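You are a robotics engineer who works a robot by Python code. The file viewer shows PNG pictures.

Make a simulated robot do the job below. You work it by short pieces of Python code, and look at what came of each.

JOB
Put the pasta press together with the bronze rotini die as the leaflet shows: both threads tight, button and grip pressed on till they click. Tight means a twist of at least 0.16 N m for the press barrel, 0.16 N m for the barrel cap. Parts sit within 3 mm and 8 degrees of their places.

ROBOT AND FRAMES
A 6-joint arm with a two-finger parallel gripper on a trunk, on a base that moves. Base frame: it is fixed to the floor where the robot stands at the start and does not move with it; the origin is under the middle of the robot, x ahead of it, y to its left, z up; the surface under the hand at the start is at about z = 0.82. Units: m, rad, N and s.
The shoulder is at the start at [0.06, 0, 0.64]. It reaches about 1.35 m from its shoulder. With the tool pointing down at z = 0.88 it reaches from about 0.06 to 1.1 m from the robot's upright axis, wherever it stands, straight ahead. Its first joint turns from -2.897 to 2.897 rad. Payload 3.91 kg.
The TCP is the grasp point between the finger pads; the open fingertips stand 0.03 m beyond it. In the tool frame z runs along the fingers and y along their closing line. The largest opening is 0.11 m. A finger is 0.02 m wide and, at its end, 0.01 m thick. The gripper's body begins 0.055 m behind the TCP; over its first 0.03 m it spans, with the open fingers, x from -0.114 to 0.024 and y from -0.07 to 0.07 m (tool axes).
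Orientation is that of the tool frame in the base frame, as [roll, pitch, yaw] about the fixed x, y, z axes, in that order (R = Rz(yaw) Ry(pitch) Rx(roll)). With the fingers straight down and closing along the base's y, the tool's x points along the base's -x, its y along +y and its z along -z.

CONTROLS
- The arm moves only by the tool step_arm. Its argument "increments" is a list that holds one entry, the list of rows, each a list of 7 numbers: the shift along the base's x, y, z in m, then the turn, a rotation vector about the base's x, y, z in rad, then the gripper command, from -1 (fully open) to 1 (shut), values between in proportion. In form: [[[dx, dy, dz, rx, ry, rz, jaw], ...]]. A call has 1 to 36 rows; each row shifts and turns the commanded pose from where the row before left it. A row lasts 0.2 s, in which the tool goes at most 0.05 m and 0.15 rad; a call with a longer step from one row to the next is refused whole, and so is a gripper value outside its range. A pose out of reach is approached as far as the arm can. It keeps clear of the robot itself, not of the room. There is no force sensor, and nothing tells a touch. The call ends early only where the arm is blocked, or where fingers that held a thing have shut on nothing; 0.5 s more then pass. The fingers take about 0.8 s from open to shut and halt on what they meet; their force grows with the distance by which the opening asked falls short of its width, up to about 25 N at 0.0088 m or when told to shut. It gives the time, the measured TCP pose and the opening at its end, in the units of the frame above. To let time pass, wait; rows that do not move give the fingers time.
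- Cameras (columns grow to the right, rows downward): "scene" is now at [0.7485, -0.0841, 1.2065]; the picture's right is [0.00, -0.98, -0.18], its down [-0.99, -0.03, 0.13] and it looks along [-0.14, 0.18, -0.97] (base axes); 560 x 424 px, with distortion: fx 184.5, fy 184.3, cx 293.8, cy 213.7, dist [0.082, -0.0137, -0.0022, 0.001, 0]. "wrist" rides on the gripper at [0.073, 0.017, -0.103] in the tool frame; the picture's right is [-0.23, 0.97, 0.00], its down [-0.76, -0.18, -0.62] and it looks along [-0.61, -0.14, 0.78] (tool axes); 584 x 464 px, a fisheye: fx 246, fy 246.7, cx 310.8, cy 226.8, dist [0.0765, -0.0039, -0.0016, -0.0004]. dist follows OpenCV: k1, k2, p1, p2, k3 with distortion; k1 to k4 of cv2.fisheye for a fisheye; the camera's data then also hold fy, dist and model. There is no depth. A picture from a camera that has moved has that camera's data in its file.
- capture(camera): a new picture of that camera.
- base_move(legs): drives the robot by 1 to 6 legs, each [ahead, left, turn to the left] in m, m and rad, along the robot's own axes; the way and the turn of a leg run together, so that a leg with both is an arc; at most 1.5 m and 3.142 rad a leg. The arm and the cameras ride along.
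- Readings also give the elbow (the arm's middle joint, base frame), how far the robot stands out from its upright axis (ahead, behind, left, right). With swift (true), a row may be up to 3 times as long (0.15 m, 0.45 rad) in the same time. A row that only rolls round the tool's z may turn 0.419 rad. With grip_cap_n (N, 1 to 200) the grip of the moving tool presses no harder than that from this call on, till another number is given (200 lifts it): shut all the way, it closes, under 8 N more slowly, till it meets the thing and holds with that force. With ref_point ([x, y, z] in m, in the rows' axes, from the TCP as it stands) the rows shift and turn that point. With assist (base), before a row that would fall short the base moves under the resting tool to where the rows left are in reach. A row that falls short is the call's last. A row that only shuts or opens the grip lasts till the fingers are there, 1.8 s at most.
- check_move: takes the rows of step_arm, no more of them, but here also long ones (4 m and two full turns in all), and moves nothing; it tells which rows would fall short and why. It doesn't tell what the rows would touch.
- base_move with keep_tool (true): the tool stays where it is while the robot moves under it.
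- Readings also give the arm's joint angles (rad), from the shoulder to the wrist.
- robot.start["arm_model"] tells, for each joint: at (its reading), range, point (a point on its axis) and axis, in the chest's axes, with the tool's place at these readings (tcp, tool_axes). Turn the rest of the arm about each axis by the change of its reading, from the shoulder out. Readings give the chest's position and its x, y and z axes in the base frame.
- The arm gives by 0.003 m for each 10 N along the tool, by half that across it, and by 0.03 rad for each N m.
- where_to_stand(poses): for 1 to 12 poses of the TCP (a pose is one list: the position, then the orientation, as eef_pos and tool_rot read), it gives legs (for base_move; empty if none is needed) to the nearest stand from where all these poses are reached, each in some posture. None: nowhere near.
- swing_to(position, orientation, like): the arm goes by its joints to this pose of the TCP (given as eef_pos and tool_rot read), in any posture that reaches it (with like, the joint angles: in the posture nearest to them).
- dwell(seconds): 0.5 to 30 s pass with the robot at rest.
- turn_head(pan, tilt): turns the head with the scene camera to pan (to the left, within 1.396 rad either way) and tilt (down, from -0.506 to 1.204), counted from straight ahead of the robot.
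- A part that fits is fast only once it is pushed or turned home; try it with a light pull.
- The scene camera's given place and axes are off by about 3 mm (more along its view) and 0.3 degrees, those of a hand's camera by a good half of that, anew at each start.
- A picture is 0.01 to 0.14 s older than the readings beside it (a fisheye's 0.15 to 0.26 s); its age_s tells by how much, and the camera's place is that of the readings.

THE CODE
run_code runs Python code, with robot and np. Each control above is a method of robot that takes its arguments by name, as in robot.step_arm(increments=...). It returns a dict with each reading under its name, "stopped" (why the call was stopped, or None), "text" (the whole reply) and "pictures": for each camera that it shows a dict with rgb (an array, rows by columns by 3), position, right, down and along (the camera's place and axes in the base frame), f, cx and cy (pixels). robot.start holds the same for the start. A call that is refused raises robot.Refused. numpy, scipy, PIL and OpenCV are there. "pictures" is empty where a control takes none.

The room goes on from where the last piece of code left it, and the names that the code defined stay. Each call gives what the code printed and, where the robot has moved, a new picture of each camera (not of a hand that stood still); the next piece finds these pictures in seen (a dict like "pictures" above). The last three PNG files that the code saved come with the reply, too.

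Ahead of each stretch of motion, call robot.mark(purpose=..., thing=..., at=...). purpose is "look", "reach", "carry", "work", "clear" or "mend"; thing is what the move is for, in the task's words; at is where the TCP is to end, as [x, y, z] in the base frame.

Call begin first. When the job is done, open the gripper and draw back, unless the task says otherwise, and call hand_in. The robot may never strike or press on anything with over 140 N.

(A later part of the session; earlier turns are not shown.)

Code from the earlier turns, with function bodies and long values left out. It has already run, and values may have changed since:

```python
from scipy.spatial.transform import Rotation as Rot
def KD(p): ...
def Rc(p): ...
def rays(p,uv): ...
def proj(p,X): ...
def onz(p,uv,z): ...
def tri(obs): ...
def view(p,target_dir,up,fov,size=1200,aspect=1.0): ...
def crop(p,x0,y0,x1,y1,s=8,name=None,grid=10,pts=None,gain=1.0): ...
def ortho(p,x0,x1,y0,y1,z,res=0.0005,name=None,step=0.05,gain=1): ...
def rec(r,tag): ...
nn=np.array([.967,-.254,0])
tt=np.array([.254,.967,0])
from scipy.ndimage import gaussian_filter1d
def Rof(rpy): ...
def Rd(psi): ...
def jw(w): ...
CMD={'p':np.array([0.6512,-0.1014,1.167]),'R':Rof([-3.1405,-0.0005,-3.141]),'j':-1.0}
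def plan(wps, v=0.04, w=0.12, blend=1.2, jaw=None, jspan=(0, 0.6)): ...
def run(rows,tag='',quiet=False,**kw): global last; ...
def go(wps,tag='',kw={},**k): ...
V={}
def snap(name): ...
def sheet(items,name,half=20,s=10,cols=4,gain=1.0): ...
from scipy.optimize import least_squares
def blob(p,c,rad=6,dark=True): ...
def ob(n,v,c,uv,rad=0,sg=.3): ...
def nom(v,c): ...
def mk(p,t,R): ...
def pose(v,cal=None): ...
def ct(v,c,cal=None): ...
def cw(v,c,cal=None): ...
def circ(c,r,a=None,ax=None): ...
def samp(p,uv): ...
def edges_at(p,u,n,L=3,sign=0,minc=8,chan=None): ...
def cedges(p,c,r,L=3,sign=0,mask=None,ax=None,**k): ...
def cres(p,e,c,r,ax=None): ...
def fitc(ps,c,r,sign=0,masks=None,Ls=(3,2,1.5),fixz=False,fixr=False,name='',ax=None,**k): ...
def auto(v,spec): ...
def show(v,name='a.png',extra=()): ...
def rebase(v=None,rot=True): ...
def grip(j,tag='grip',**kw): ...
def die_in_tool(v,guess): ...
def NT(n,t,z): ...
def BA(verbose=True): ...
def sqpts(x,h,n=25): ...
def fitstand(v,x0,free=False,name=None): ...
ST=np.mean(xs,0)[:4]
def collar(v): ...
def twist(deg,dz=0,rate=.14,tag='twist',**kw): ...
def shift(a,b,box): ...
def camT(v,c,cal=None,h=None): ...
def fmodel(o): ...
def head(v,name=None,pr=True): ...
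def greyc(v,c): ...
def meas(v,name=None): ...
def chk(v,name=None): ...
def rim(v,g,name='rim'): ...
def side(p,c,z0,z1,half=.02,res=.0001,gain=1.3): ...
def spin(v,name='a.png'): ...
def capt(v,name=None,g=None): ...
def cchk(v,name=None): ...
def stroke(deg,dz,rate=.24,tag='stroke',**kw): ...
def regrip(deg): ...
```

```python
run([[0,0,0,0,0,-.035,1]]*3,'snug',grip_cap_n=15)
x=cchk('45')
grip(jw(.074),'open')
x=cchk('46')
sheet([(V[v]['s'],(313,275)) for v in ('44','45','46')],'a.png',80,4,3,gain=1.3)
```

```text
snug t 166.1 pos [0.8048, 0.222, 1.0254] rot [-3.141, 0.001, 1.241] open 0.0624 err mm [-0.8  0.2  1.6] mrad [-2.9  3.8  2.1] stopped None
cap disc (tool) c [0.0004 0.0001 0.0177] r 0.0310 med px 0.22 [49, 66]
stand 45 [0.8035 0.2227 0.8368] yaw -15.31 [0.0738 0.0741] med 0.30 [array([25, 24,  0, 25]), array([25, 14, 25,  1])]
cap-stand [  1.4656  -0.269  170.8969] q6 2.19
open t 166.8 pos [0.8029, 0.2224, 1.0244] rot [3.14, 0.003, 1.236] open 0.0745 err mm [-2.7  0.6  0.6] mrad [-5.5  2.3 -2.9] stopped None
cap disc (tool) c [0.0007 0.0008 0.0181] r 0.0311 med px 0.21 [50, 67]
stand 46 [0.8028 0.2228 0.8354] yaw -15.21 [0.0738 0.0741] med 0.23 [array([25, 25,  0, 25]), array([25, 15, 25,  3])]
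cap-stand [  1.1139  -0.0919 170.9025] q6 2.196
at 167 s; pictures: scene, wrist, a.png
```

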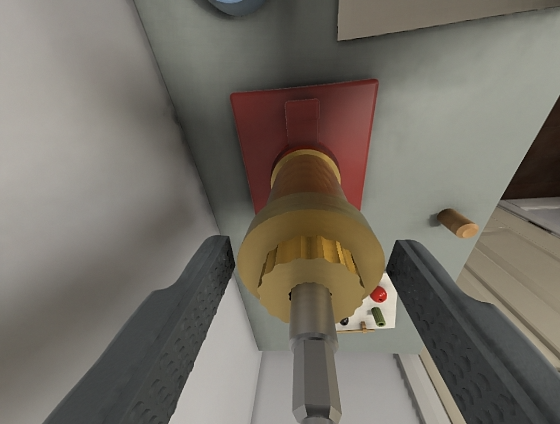

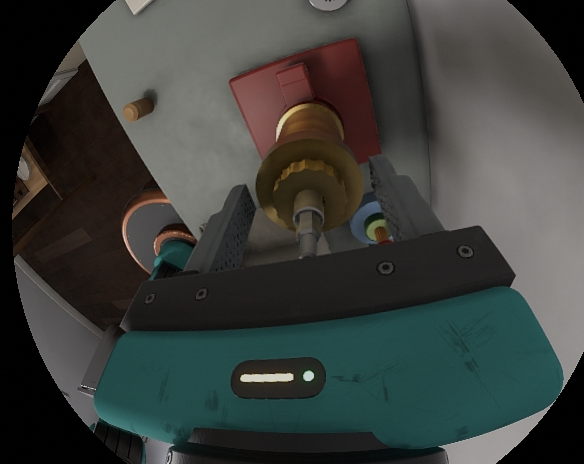

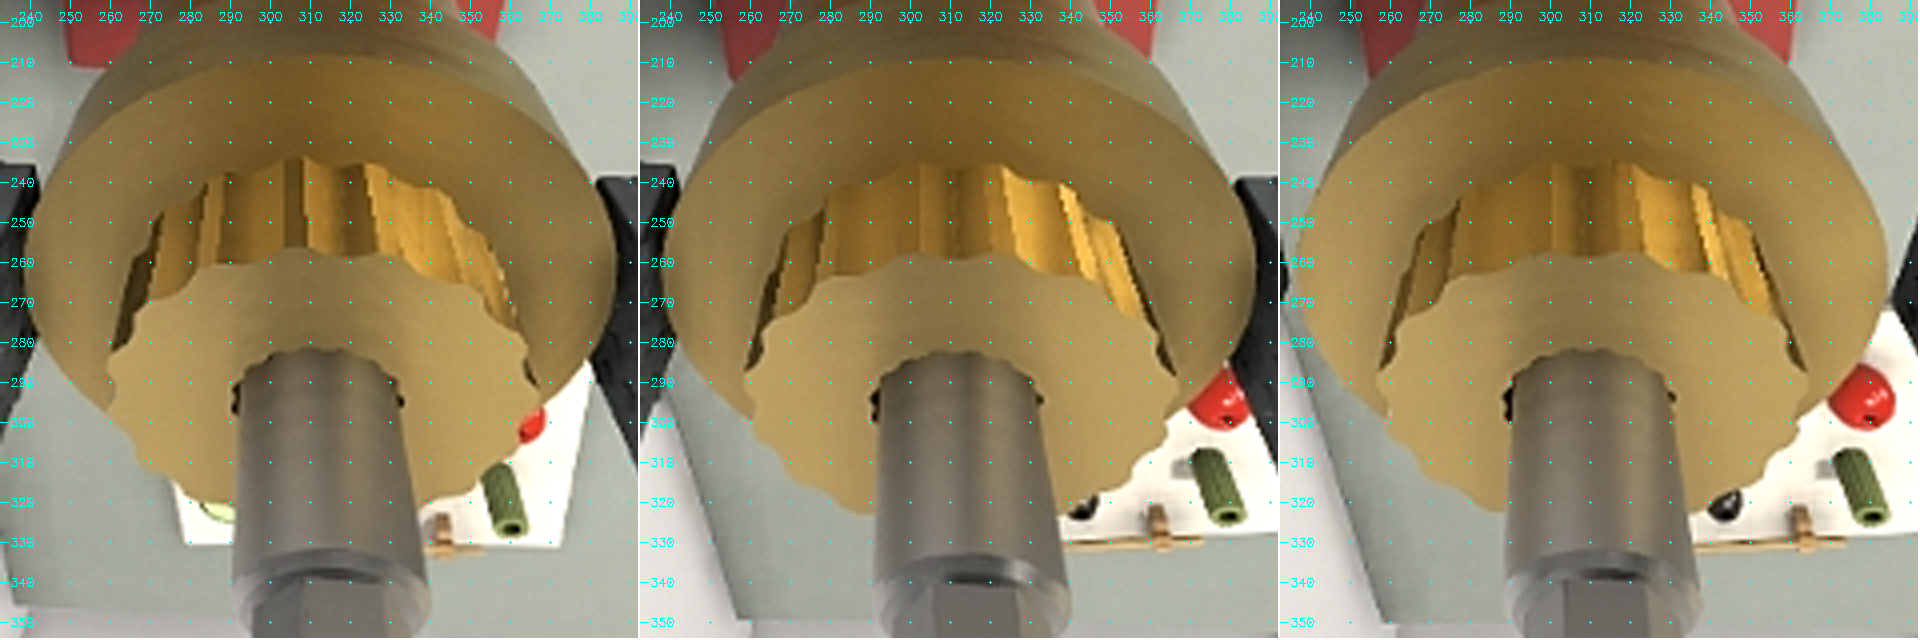

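```python
ortho(cw('0b','s'),-.7,.9,-1.4,.7,0.0,.0016,'a.png',step=.1,gain=2.2)
sb=cw('0b','s');s7=cw('7','s')
for p,uv in [(sb,(420,252)),(sb,(500,157)),(sb,(345,343)),(s7,(0,228)),(s7,(280,265))]:
    X=onz(p,uv,0)[0];print('cab',X@nn,X@tt)
for p,uv in [(s7,(80,210)),(s7,(342,249))]:
    X=onz(p,uv,.82)[0];print('table corner',X@nn,X@tt)
g1=tri([(s7,(222,97)),(cw('7','w'),(388,153))])[0];g2=tri([(sb,(371,226)),(cw('7','w'),(526,266))])[0];print('gusset',[(g@nn,g@tt,g[2]) for g in (g1,g2)])
TL=np.array([.7039,.1369,1.087]);TR=np.array([.5966,-.2679,1.087]);dn=np.array([-.148,.037,-.265])
U,Wg=np.meshgrid(np.linspace(0,1,70),np.linspace(0,1,50));LF=(TR+U[...,None]*(TL-TR)+Wg[...,None]*dn).reshape(-1,3);LF=np.r_[LF,LF+nn*.004,g1+np.linspace(0,1,30)[:,None]*(g2-g1)]
def segd(Pn,a,b):
    t=np.clip((Pn-a)@(b-a)/((b-a)@(b-a)),0,1);return np.linalg.norm(Pn-a-t[:,None]*(b-a),axis=1).min()
BOX={'body':([-.026,-.058,-.125],[.026,.058,-.05]),'head':([-.11,-.036,-.158],[-.03,.036,-.028]),'cam':([.02,-.01,-.145],[.104,.05,-.08]),'fing':([-.011,-.045,-.055],[.011,.045,.03])}
def clear(p,R,sh):
    M=R.as_matrix();W=p-M[:,2]*.205;d=W-sh;D=np.hypot(*d[:2]);e=np.r_[d[:2]/D,0];L=np.linalg.norm(d)
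    if L>1.14:return {'reach':-1}
    a=np.arctan2(d[2],D)+np.arccos((.595**2+L*L-.5495**2)/(2*.595*L));E=sh+.595*(e*np.cos(a)+np.array([0,0,np.sin(a)]))
    o={'fore':segd(LF,E,W)-.05,'upper':segd(LF,sh,E)-.06,'wrist':segd(LF,W,p-M[:,2]*.12)-.05};Q=(LF-p)@M;wall=.865-W@nn-.057
    for k,(lo,hi) in BOX.items():
        o[k]=np.linalg.norm(np.maximum(np.maximum(lo-Q,Q-np.array(hi)),0),axis=1).min()
        m=M.T@nn;wall=min(wall,.865-p@nn-np.maximum(m*lo,m*np.array(hi)).sum())
    o['wall']=wall;return o
def pathclear(rows,sh=None,p=None,R=None):
    sh=np.array(last['chest position']) if sh is None else sh;p=CMD['p'].copy() if p is None else p;R=R or CMD['R'];m={}
    for q in rows:
        for _ in range(2):
            p=p+np.array(q[:3])/2;R=Rot.from_rotvec(np.array(q[3:6])/2)*R
            for k,v in clear(p,R,sh).items():m[k]=min(m.get(k,9),v)
    print('clear mm',{k:int(v*1e3) for k,v in m.items()});return min(m.values())
def Rt(psi,tilt): return Rd(psi)*Rot.from_rotvec([0,-np.radians(tilt),0])  # wrist leans toward tool +x
print(Rt(285,25).as_matrix()[:,2])
for b in [(0,0),(.1,-.3),(.1,-.4),(.12,-.45),(.18,-.45)]:
    sh=NT(*b,.64)+[.0625,0,0]
    for n_,p,R in [('crank',np.array([.6898,-.3275,.853]),Rd(345)),('button',np.array([.6854,-.2429,.827])-Rt(285,25).as_matrix()[:,2]*.0293,Rt(285,25))]:
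        print(b,n_,{k:int(v*1e3) for k,v in clear(p,R,sh).items()})
print('barrel pick was',{k:int(v*1e3) for k,v in clear(np.array([.755,-.273,.931]),Rd(255),np.array([.0625,0,.64])).items()})
```

```text
cab -0.06526850148023482 -1.1289690678037083
cab 0.7048505679764061 -1.1112206420955872
cab -1.5924991231507233 -1.1116508399039442
cab -1.072198561607061 -1.1118917709159974
cab 0.8020406782685542 -1.1147994082213069
table corner 0.46921391133903406 -0.20471609232738405
table corner 0.8640151530355029 -0.20401126581582815
gusset [(np.float64(0.6750380983646478), np.float64(-0.02270392395145514), np.float64(0.8259054288185108)), (np.float64(0.6163581560244237), np.float64(-0.021061126847027344), np.float64(1.028309764028872))]
[-0.1094  0.4082 -0.9063]
(0, 0) crank {'fore': -40, 'upper': 299, 'wrist': 60, 'body': 92, 'head': 30, 'cam': 151, 'fing': 97, 'wall': 10}
(0, 0) button {'fore': -41, 'upper': 285, 'wrist': 89, 'body': 79, 'head': 12, 'cam': 134, 'fing': 47, 'wall': 34}
(0.1, -0.3) crank {'fore': 6, 'upper': 286, 'wrist': 60, 'body': 92, 'head': 30, 'cam': 151, 'fing': 97, 'wall': 10}
(0.1, -0.3) button {'fore': 15, 'upper': 276, 'wrist': 89, 'body': 79, 'head': 12, 'cam': 134, 'fing': 47, 'wall': 34}
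(0.1, -0.4) crank {'fore': 20, 'upper': 330, 'wrist': 60, 'body': 92, 'head': 30, 'cam': 151, 'fing': 97, 'wall': 10}
(0.1, -0.4) button {'fore': 32, 'upper': 320, 'wrist': 89, 'body': 79, 'head': 12, 'cam': 134, 'fing': 47, 'wall': 34}
(0.12, -0.45) crank {'fore': 26, 'upper': 349, 'wrist': 60, 'body': 92, 'head': 30, 'cam': 151, 'fing': 97, 'wall': 10}
(0.12, -0.45) button {'fore': 40, 'upper': 339, 'wrist': 89, 'body': 79, 'head': 12, 'cam': 134, 'fing': 47, 'wall': 34}
(0.18, -0.45) crank {'fore': 30, 'upper': 330, 'wrist': 60, 'body': 92, 'head': 30, 'cam': 151, 'fing': 97, 'wall': 10}
(0.18, -0.45) button {'fore': 44, 'upper': 322, 'wrist': 89, 'body': 79, 'head': 12, 'cam': 134, 'fing': 47, 'wall': 34}
barrel pick was {'fore': 16, 'upper': 287, 'wrist': 100, 'body': 97, 'head': 114, 'cam': 100, 'fing': 104, 'wall': 7}
at 167 s; pictures: a.png
```

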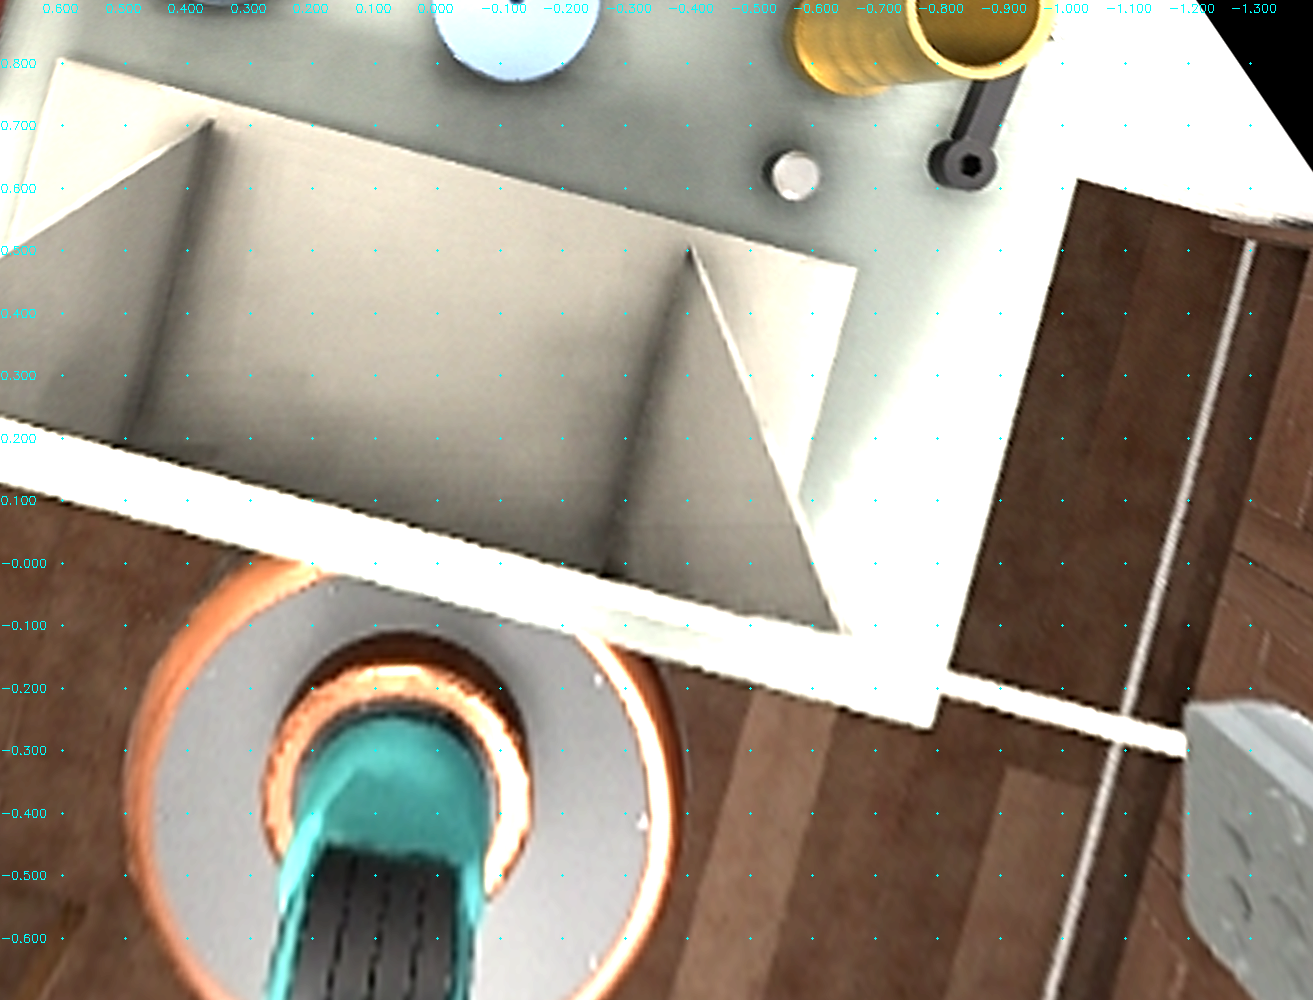

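```python
rebase()
rows=plan([((.8035,.222,1.10),Rd(150)),(NT(.715,.40,1.145),Rd(215))],w=.14,blend=1,jaw=jw(.055),jspan=(.4,1))
pathclear(rows);print(len(rows),robot.check_move(increments=[rows])['text'])
robot.mark(purpose='clear',thing='barrel cap',at=[float(a) for a in NT(.715,.40,1.145)])
run(rows,'up',grip_cap_n=200)
snap('47');head('47');x=fitstand('47',ST)
def base(dn_,dt_):
    global last
    h=last['robot x, y, heading'][2];d=nn*dn_+tt*dt_
    r=robot.base_move(legs=[[float(d[0]*np.cos(h)+d[1]*np.sin(h)),float(-d[0]*np.sin(h)+d[1]*np.cos(h)),0.0]]);last=rec(r,'base');print(r['text']);rebase()
robot.mark(purpose='reach',thing='crank',at=[0.6898,-0.3275,0.853])
base(0,-.54)
snap('48');head('48');show('48')
```

```text
clear mm {'fore': 94, 'upper': 282, 'wrist': 91, 'body': 68, 'head': 27, 'cam': 129, 'fing': 81, 'wall': 28}
20 every row is in reach
up t 171.3 pos [0.7942, 0.2047, 1.1444] rot [-3.136, -0.005, -2.531] open 0.0553 err mm [ 1.2 -0.5 -0.6] mrad [-7.4  0.9 -0.3] stopped None
head 47 [-0.67  0.47 -0.14] 83 / 116
stand 47 [0.8049 0.2213 0.8373] yaw -14.62 [0.0738 0.0741] med 0.21 [array([25,  7, 25,  8]), array([11, 25, 12, 25])]
time: 174.6
eef_pos: [0.6568, -0.3167, 1.1433]
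tool_rot: [-3.138, -0.006, -2.525]
opening: 0.0553
joint angles: [-0.274, 0.325, 0.0, 1.023, -0.007, 1.794, -0.339]
elbow: [0.1507, -0.4593, 1.1886]
robot x, y, heading: [-0.1358, -0.5302, 0.009]
stands out: [0.902, 0.305, 0.305, 0.305]
chest position: [-0.0719, -0.5255, 0.6376]
chest axes: [[1.0, 0.0053, -0.0045], [-0.0054, 1.0, -0.0012], [0.0045, 0.0012, 1.0]]
head pan, tilt: [0.042, 0.538]
head 48 [-0.73  0.63 -0.19] 85 / 116
at 175 s; pictures: scene, wrist, a.png
```

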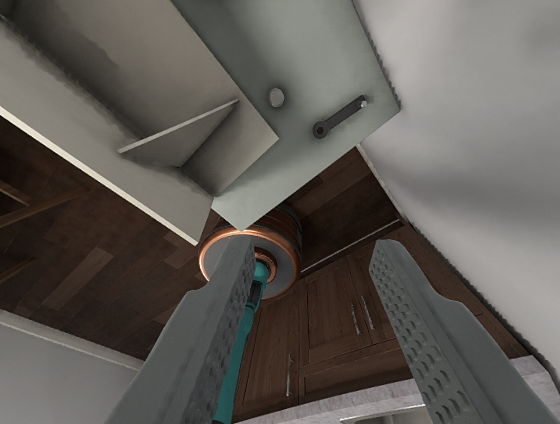

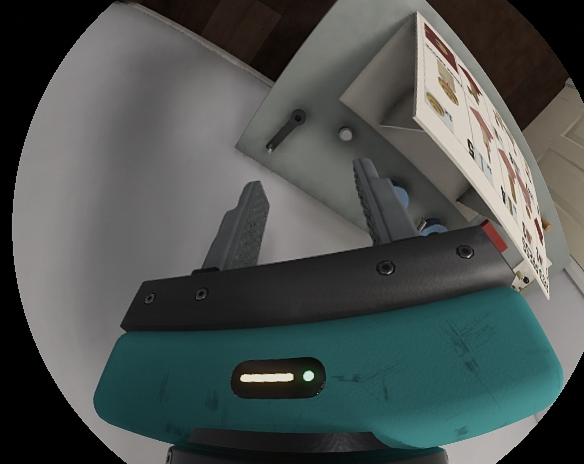

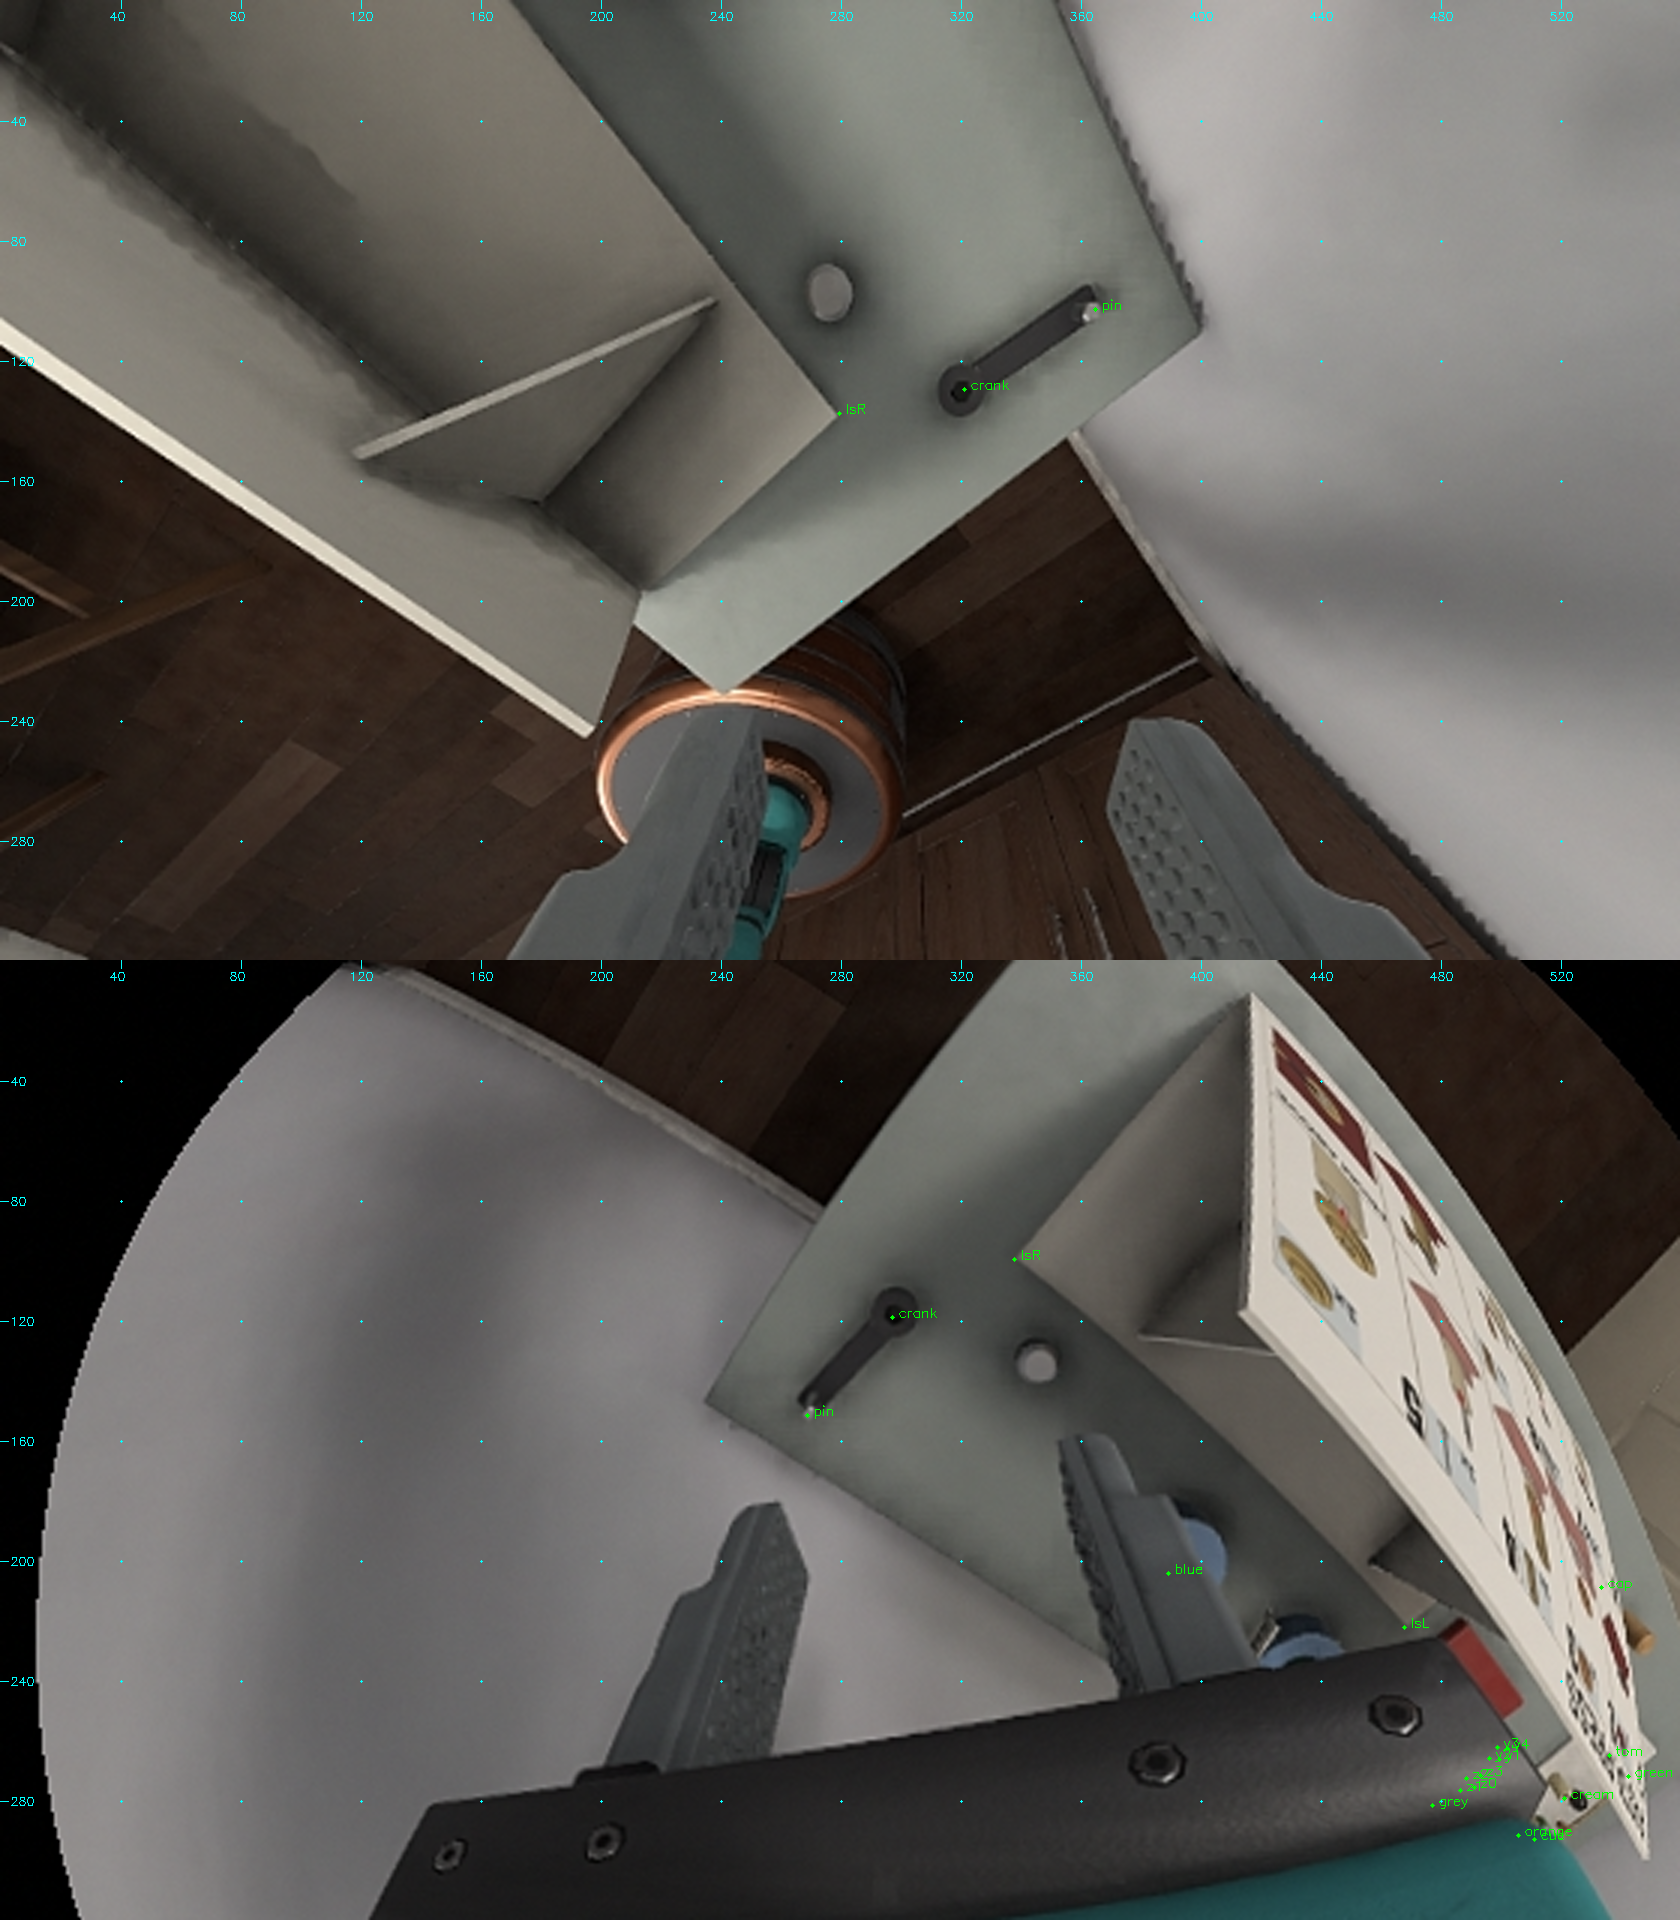

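```python
ps=[cw('48','s'),cw('48','w')]
H=tri([(ps[0],blob(ps[0],(320,130),5)),(ps[1],blob(ps[1],(298,117.5),5))]);print(H,H[0]@nn,H[0]@tt)
print('corner',tri([(ps[0],(196,244)),(ps[1],(414,116))]),'wall',onz(ps[0],(400,111),.82)[0]@nn,onz(ps[1],(234.5,147),.82)[0]@nn)
H=H[0]
rows=plan([(NT(.725,-.19,1.08),Rd(275)),(NT(.738,-.185,.92),Rd(345)),((H[0]-.002,H[1],.880),Rd(345),.018)],w=.14,blend=1,jaw=jw(.046))
m=pathclear(rows);t_=robot.check_move(increments=[rows])['text'];print(len(rows),t_)
if m>.008 and t_.startswith('every'):
    r=run(rows,'over crank');print(r['stands out'])
    snap('49');head('49');show('49')
```

```text
(array([ 0.6878, -0.3267,  0.8369]), [array([0.1, 0. ]), array([ 0.1, -0. ])]) 0.7480981865791462 -0.1411829275334502
corner (array([ 0.5957, -0.2664,  1.0853]), [array([-1.,  0.]), array([-0.9, -0.2])]) wall 0.8617712781913153 0.8623423473700315
clear mm {'fore': 28, 'upper': 414, 'wrist': 53, 'body': 75, 'head': 0, 'cam': 125, 'fing': 37, 'wall': 14}
22 every row is in reach
at 175 s; pictures: scene, wrist
```

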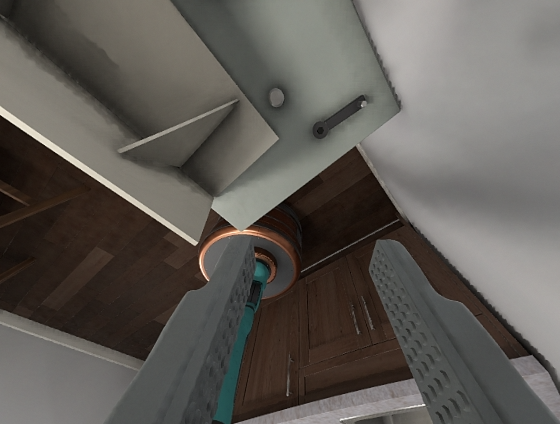

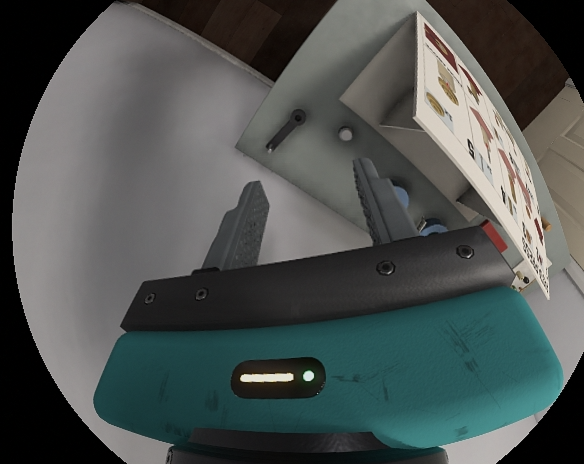

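```python
rows=plan([(NT(.725,-.215,1.085),Rd(295)),(NT(.735,-.20,.96),Rd(345)),(NT(.742,-.18,.905),Rd(345),.03),((H[0]-.001,H[1],.876),Rd(345),.018)],w=.14,blend=1,jaw=jw(.046))
m=pathclear(rows);t_=robot.check_move(increments=[rows])['text'];print(len(rows),t_)
if m>.008 and t_.startswith('every'):
    r=run(rows,'over crank');print(r['stands out'])
    snap('49');head('49');show('49')
```

```text
clear mm {'fore': 28, 'upper': 412, 'wrist': 54, 'body': 70, 'head': 13, 'cam': 131, 'fing': 37, 'wall': 13}
23 every row is in reach
over crank t 179.7 pos [0.686, -0.3282, 0.8771] rot [3.141, 0.002, -0.264] open 0.0459 err mm [-0.8 -1.5  1.1] mrad [-0.1  2.1 -2.2] stopped None
[0.916, 0.305, 0.305, 0.305]
head 49 [ 6.37 -2.99  0.37] 91 / 116
at 180 s; pictures: scene, wrist, a.png
```

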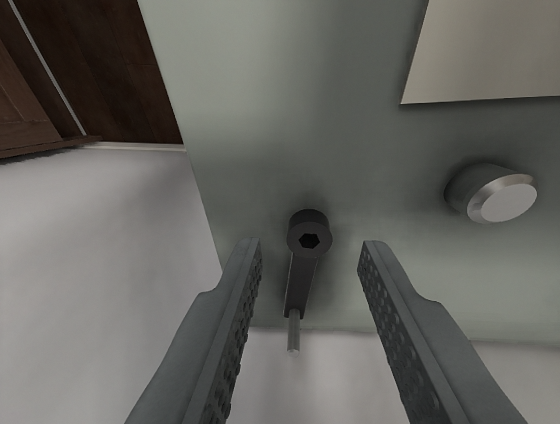

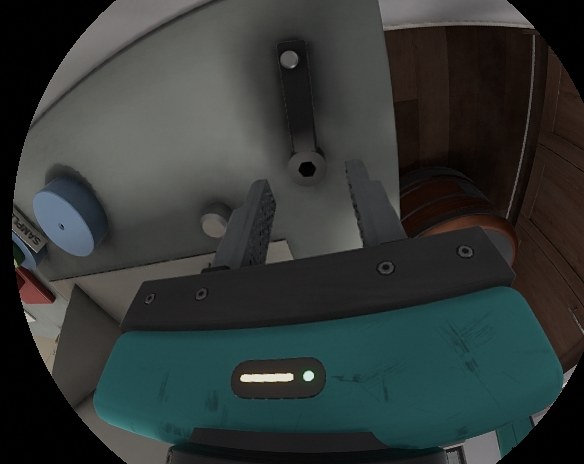

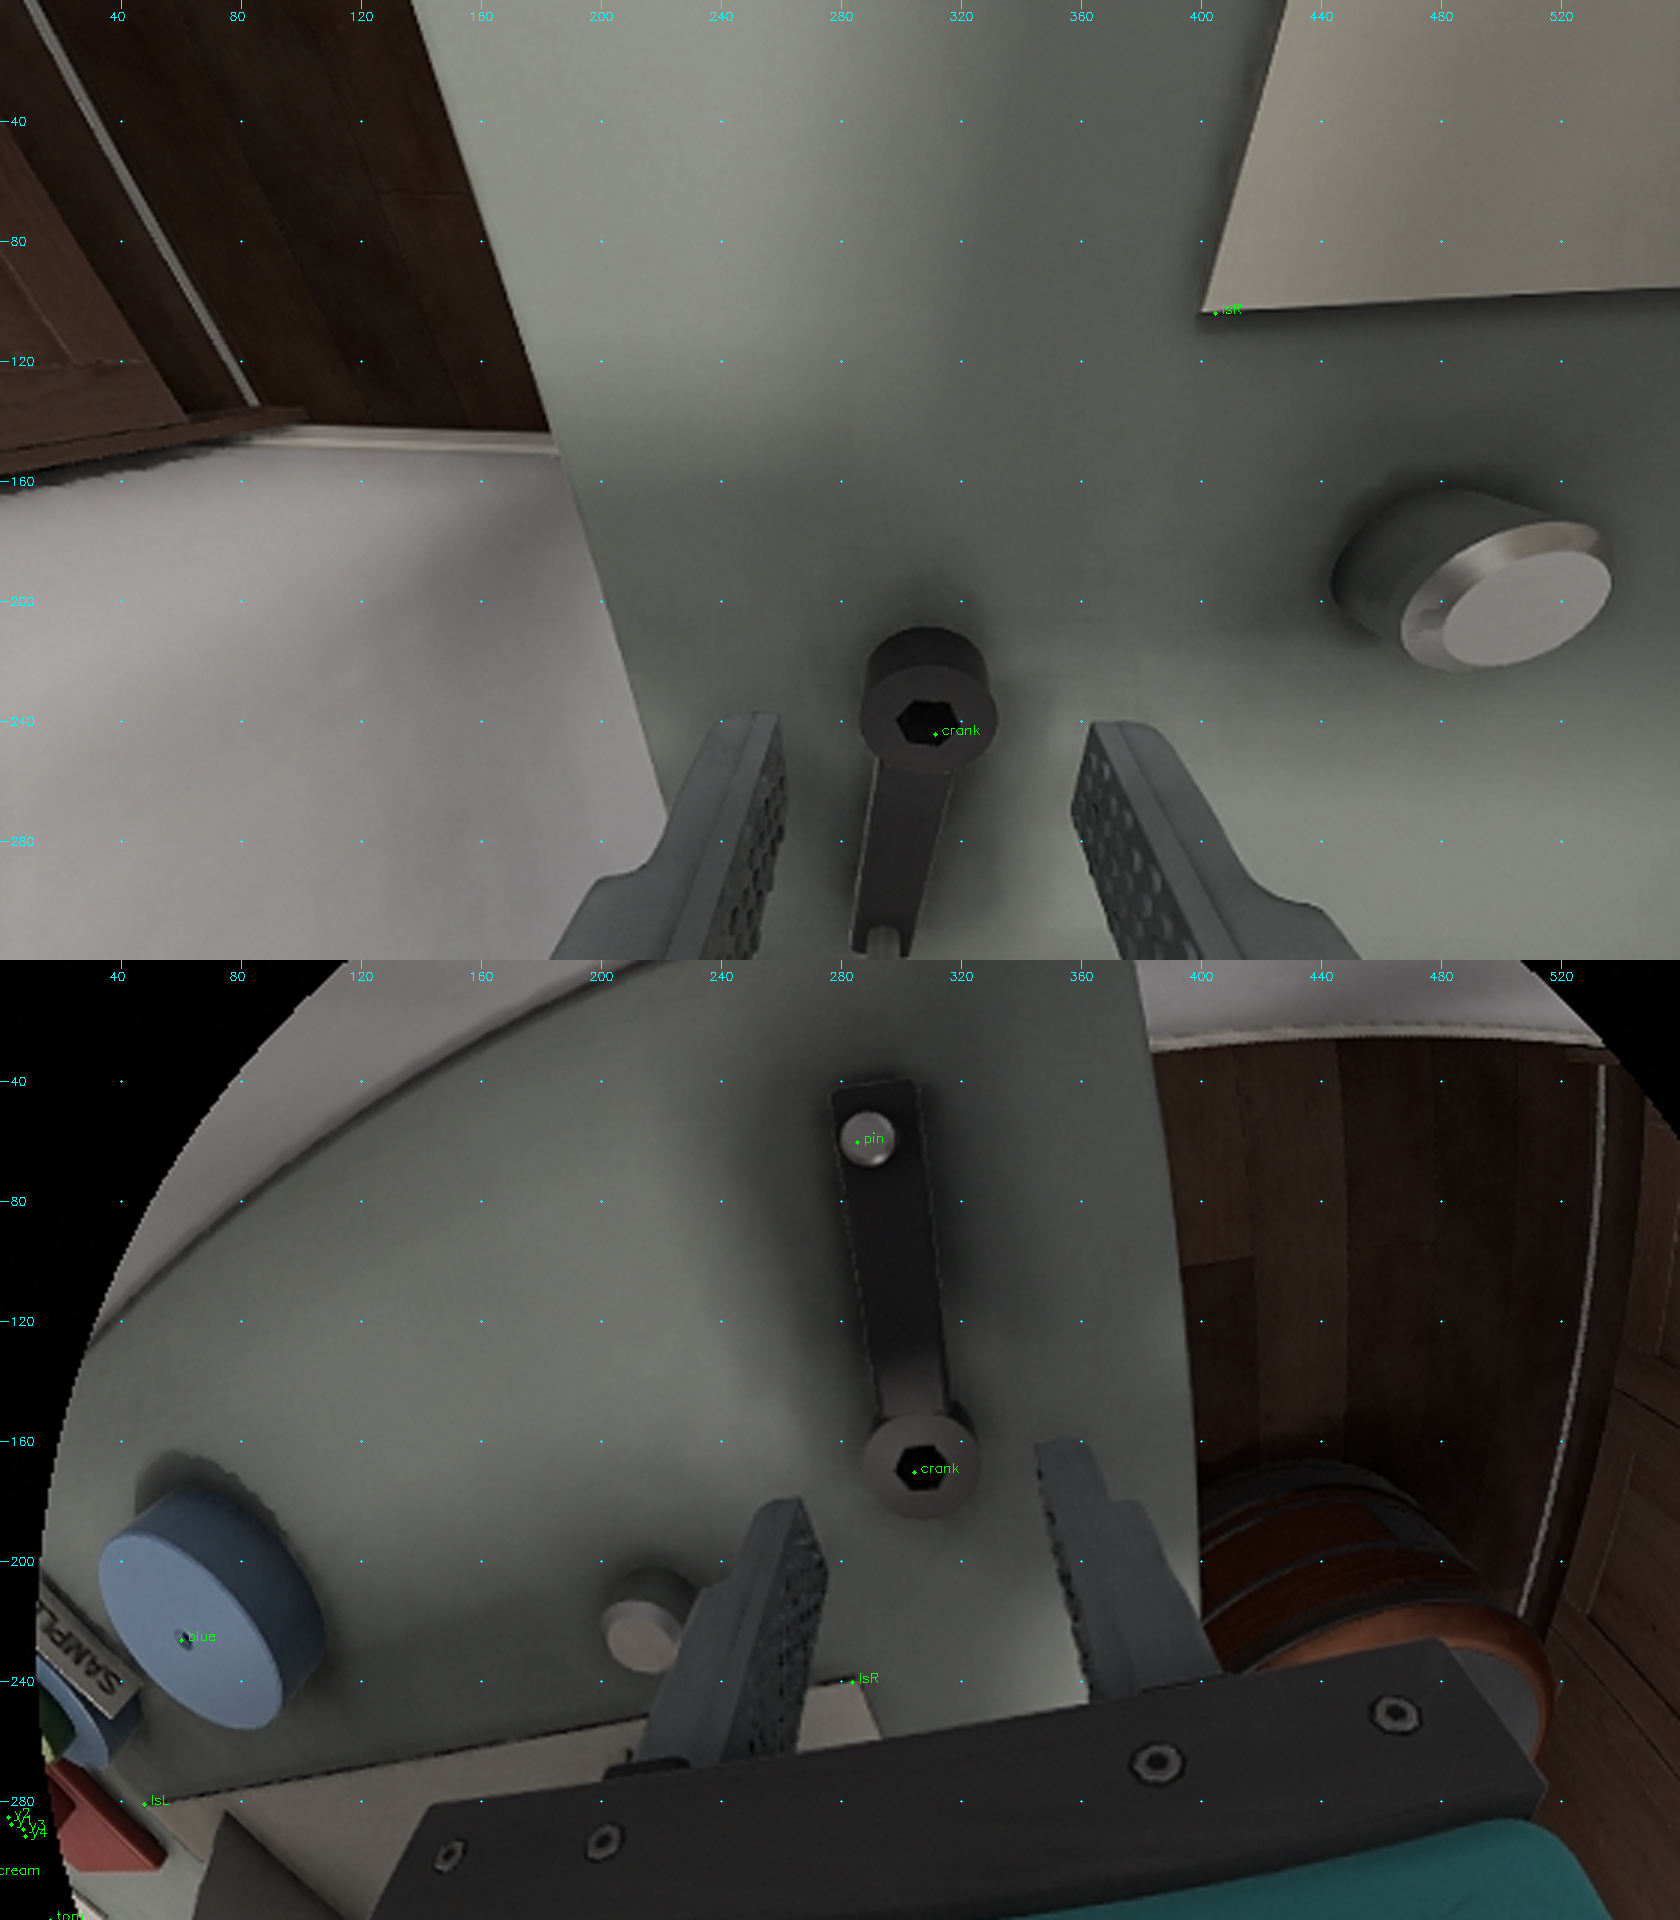

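```python
def hexpts(c,af,a,n=7):
    Pn=[];N=[]
    for k in range(6):
        b=a+k*np.pi/3;e=np.array([np.cos(b),np.sin(b),0]);t=np.array([-e[1],e[0],0])
        for s_ in np.linspace(-.65,.65,n):Pn.append(c+e*af/2+t*s_*af/2/np.sqrt(3));N.append(e)
    return np.array(Pn),np.array(N)
def fithex(ps,c,af,a,name=''):
    x=np.r_[c,af,a]
    for L in (4,2.5,1.5):
        D=[]
        for p in ps:
            Pn,N=hexpts(x[:3],x[3],x[4]);u=proj(p,Pn);tg=proj(p,Pn+np.cross([0,0,1],N)*1e-4)-u;n=np.c_[tg[:,1],-tg[:,0]];n/=np.linalg.norm(n,axis=1)[:,None]
            n*=np.sign(((proj(p,Pn+N*1e-4)-u)*n).sum(1))[:,None];e,ok=edges_at(p,u,n,L,1,1.5);D.append((p,e,n,ok))
        f=lambda x:np.concatenate([((proj(p,hexpts(x[:3],x[3],x[4])[0])-e)*n).sum(1)[ok] for p,e,n,ok in D])
        so=least_squares(f,x,x_scale=[.001]*4+[.1],loss='soft_l1',f_scale=.25);x=so.x
    print(name,'hex',x[:3],'AF %.4f'%x[3],'ang %.1f'%np.degrees(x[4]),'med %.2f'%np.median(np.abs(so.fun)),[d[3].sum() for d in D])
    return x,[(p,proj(p,x[:3])[0],proj(p,hexpts(x[:3],x[3],x[4])[0])) for p in ps]
ps=[cw('49','s'),cw('49','w')];p,R=pose('49')
h0=tri([(ps[0],(309,240.5)),(ps[1],(307,169))])[0]
hx,it=fithex(ps,h0,.011,np.radians(-22))
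c,r,i=fitc(ps,hx[:3],.014,name='hub',minc=2)
pin=tri([(ps[0],(293,350)),(ps[1],(288.8,59.2))]);print('pin',pin,np.degrees(np.arctan2(*(pin[0]-hx[:3])[1::-1])),np.linalg.norm((pin[0]-hx[:3])[:2]))
b0=tri([(ps[0],(506,203)),(ps[1],(213.5,227))])[0]
c,r,i=fitc(ps,b0,.01,name='button top',minc=3,Ls=(6,4,2),masks=[None,lambda x,y:x<221]);it+=i;BUT=c
it.append((ps[0],(480,195),proj(ps[0],np.r_[circ(c-[0,0,.002],.012),circ(c-[0,0,.018],.012)])))
it.append((ps[0],(305,235),proj(ps[0],np.r_[circ(hx[:3],.014),circ(hx[:3]-[0,0,.014],.014)])))
print(hx[:3]-p)
sheet(it,'a.png',50,6,3,gain=2)
```

```text
hex [ 0.6889 -0.3287  0.8337] AF 0.0105 ang -21.6 med 0.10 [np.int64(42), np.int64(42)]
hub c [ 0.6889 -0.3287  0.8338] r 0.0129 med px 0.21 [70, 69]
pin (array([ 0.7518, -0.3542,  0.8565]), [array([0., 0.]), array([ 0., -0.])]) -22.14383611413679 0.06782834811546706
button top c [ 0.6842 -0.2436  0.8392] r 0.0090 med px 0.11 [71, 48]
[ 0.0029 -0.0005 -0.0434]
at 180 s; pictures: a.png
```

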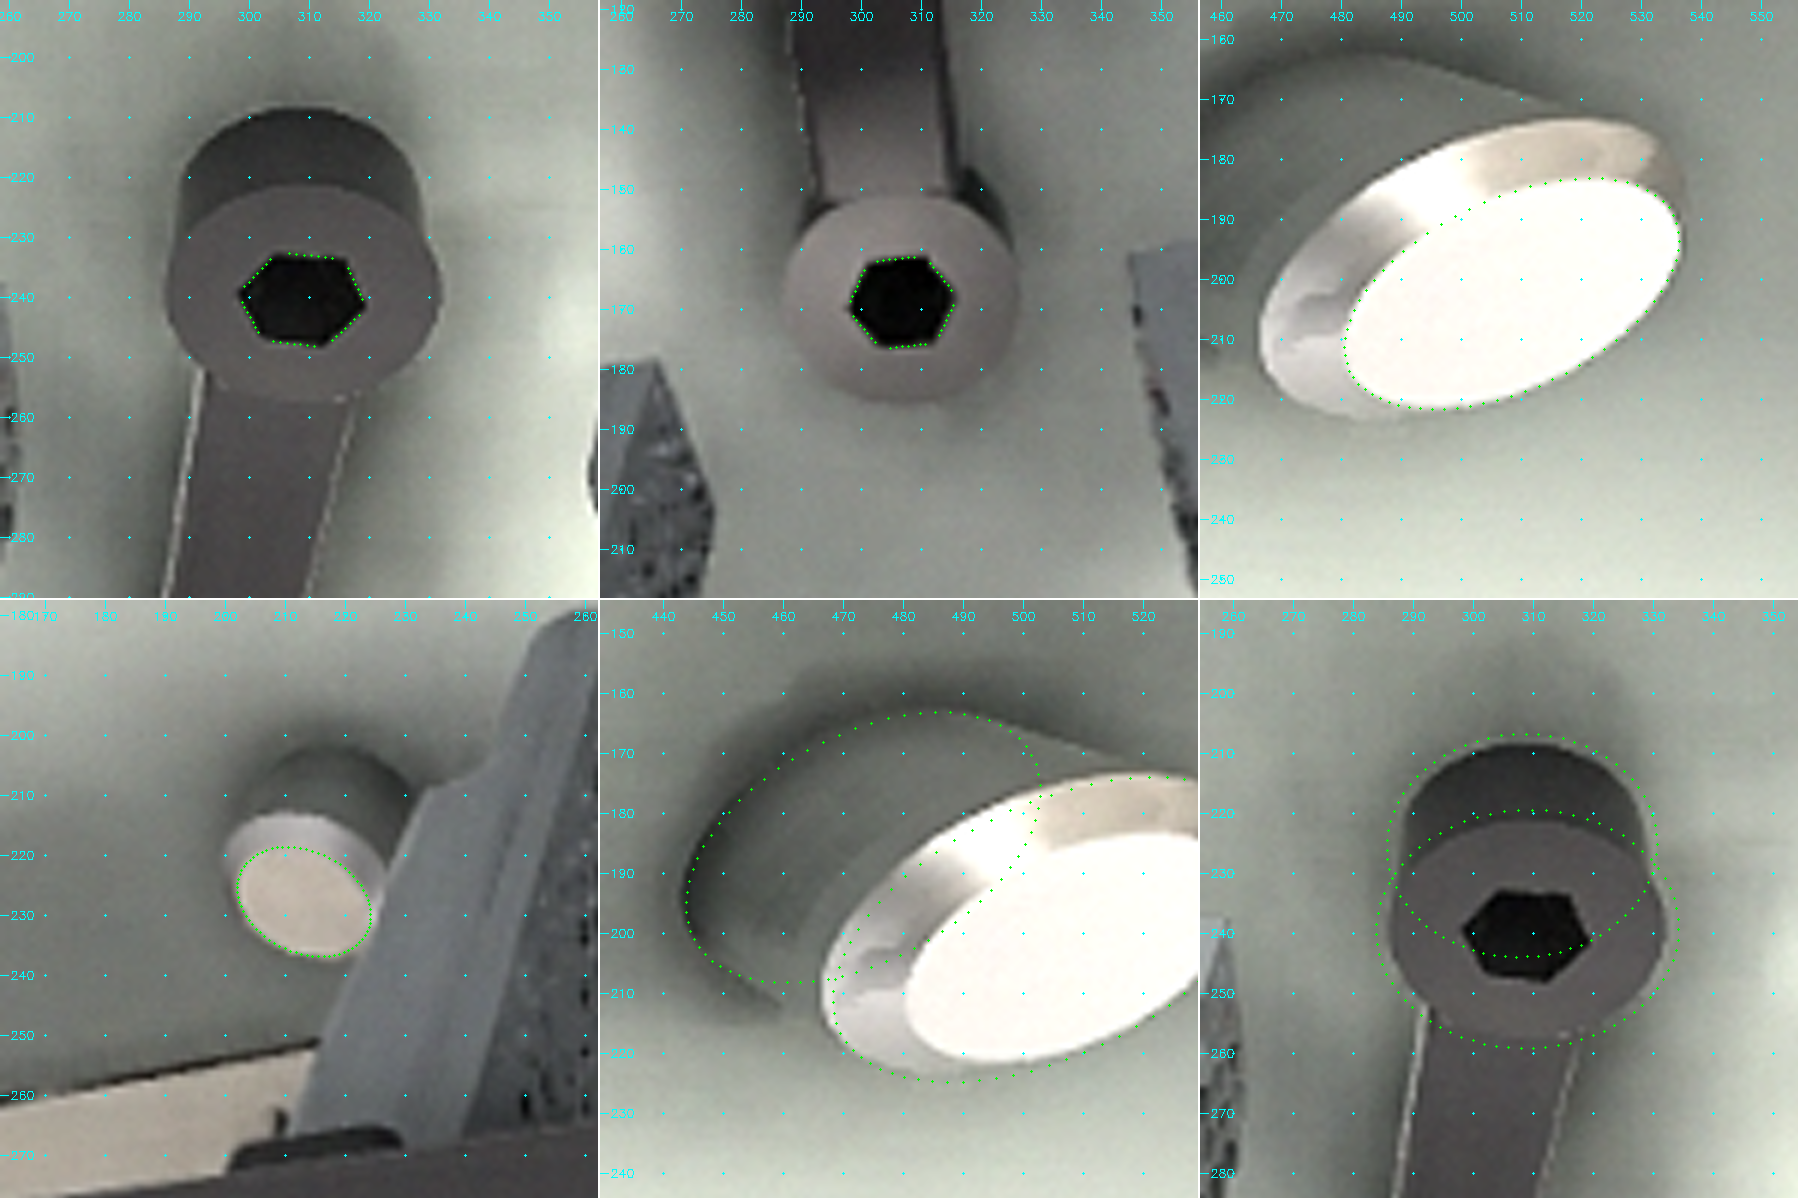

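```python
rebase('49',rot=False);p=CMD['p']
go([(p+[.0032,-.0005,-.0252],None,.011)],'at crank',blend=.7,jaw=jw(.04))
grip(1)
def crankt(v,name='a.png'):
    snap(v);head(v);ps=[ct(v,'s'),ct(v,'w')]
    g=np.array([0,0,.0182])
    try: g=tri([(q,blob(q,proj(q,g)[0],18 if i==0 else 14)) for i,q in enumerate(ps)])[0]
    except Exception as e: print('no blob')
    hx,it=fithex(ps,g,.0105,np.radians(7))
    pg=hx[:3]+[.0678*np.cos(hx[4]),.0678*np.sin(hx[4]),-.0228]
    it+=[(q,proj(q,pg)[0],proj(q,circ(pg,.003)[::4])) for q in ps]
    sheet(it,name,30,7,4,gain=2);return hx
HX=crankt('50')
```

```text
at crank t 181.2 pos [0.6895, -0.3286, 0.8513] rot [3.139, 0.004, -0.264] open 0.0402 err mm [ 0.3  0.1 -0.6] mrad [-1.5  4.5 -2.2] stopped None
grip t 181.7 pos [0.6891, -0.3288, 0.8514] rot [-3.138, 0.005, -0.264] open 0.026 err mm [-0.1 -0.1 -0.5] mrad [ 4.8  3.9 -2.2] stopped None
head 50 [ 6.23 -3.17  0.36] 64 / 116
 hex [-0.0007  0.0001  0.0171] AF 0.0106 ang 7.1 med 0.10 [np.int64(42), np.int64(42)]
at 182 s; pictures: scene, wrist, a.png
```

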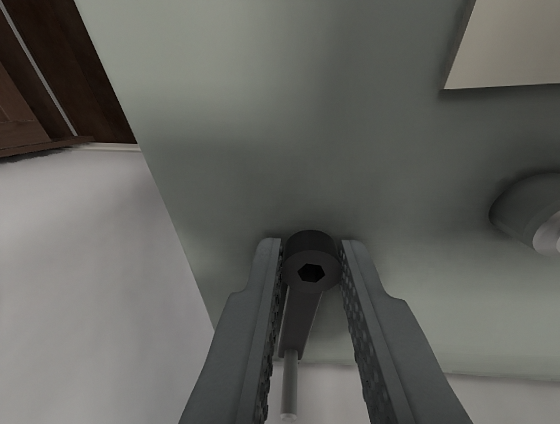

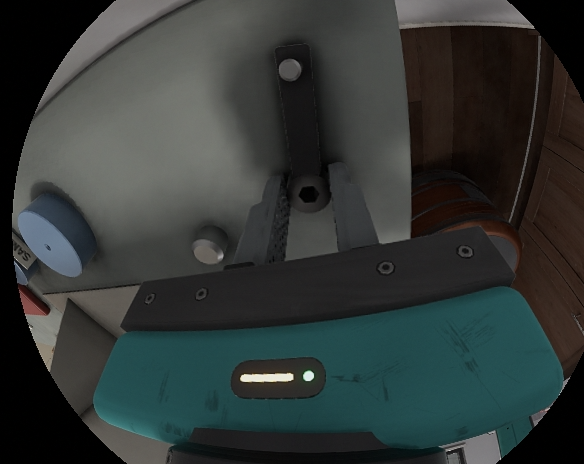

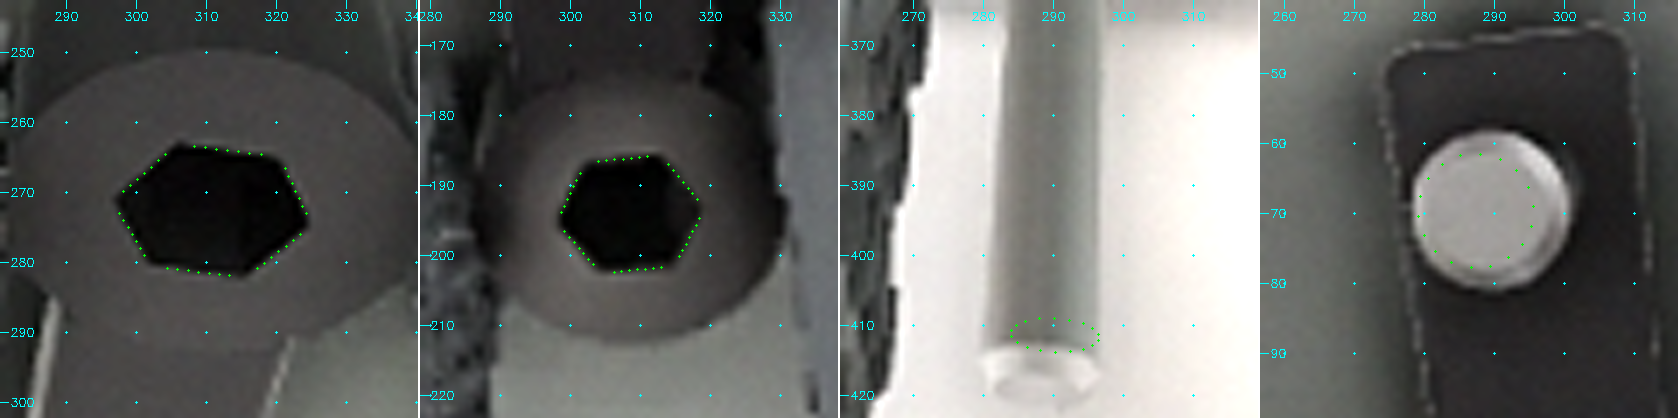

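```python
ims=[]
for v in ['39','41a','41','43','44','46']:
    p=cw(v,'s');c0=pose(v)[0];d=c0-p['position'];d[2]=0;dist=np.linalg.norm(d);d/=dist;rt=np.cross(d,[0,0,1])
    us=np.arange(-.009,.009,.00005);zs=np.linspace(1.0385,1.0425,12)
    X=np.array([c0[0],c0[1],0])+us[None,:,None]*rt+zs[:,None,None]*np.array([0,0,1.])
    pr=samp(p,proj(p,X.reshape(-1,3)).reshape(len(zs),len(us),2)).mean(0);gr=np.sqrt(np.linalg.norm(gaussian_filter1d(pr,3,axis=0,order=1),axis=1))
    best=[]
    for off in np.arange(-.002,.002,.00005):
        for a in np.arange(0,60,.5):
            b=np.radians(a+30+60*np.arange(6));Vx=np.c_[np.cos(b),np.sin(b),0*b]*.00577;u=(Vx@rt+off)*dist/(dist+Vx@d);dep=Vx@d
            i0,i1=u.argmin(),u.argmax();vis=[k for k in range(6) if k in(i0,i1) or dep[k]<min(dep[i0],dep[i1])]
            best.append((np.interp(u[vis],us,gr).sum()/len(vis)**.5,a,off))
    print(v,'flat normal at',max(best)[1:])
rebase()
rows=plan([(NT(.746,-.147,.875),Rd(345),.02),(NT(.741,-.185,.905),Rd(345),.03),(NT(.735,-.205,.96),Rd(345)),(NT(.725,-.215,1.085),Rd(295)),(NT(.72,-.15,1.15),Rd(262))],w=.14,blend=1)
m=pathclear(rows);t_=robot.check_move(increments=[rows])['text'];print(len(rows),t_)
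if m>.008 and t_.startswith('every'):
    robot.mark(purpose='carry',thing='crank',at=[0.805,0.2215,1.066])
    run(rows,'crank up');HX=crankt('51')
```

```text
39 flat normal at (np.float64(12.0), np.float64(-0.0004000000000000028))
41a flat normal at (np.float64(12.0), np.float64(0.0005499999999999958))
41 flat normal at (np.float64(12.0), np.float64(9.999999999999636e-05))
43 flat normal at (np.float64(10.5), np.float64(0.0006499999999999952))
44 flat normal at (np.float64(12.0), np.float64(0.0001999999999999962))
46 flat normal at (np.float64(11.5), np.float64(0.000899999999999995))
clear mm {'fore': 31, 'upper': 406, 'wrist': 57, 'body': 72, 'head': 15, 'cam': 132, 'fing': 55, 'wall': 10}
17 every row is in reach
crank up t 185.6 pos [0.6605, -0.3272, 1.1513] rot [3.14, -0.005, -1.709] open 0.026 err mm [2.4 0.7 1.3] mrad [-4.7  2.3  1.4] stopped None
head 51 [-0.62 -2.05  0.06] 68 / 116
 hex [-0.0006  0.0001  0.0171] AF 0.0106 ang 8.3 med 0.10 [np.int64(42), np.int64(28)]
at 186 s; pictures: scene, wrist, a.png
```

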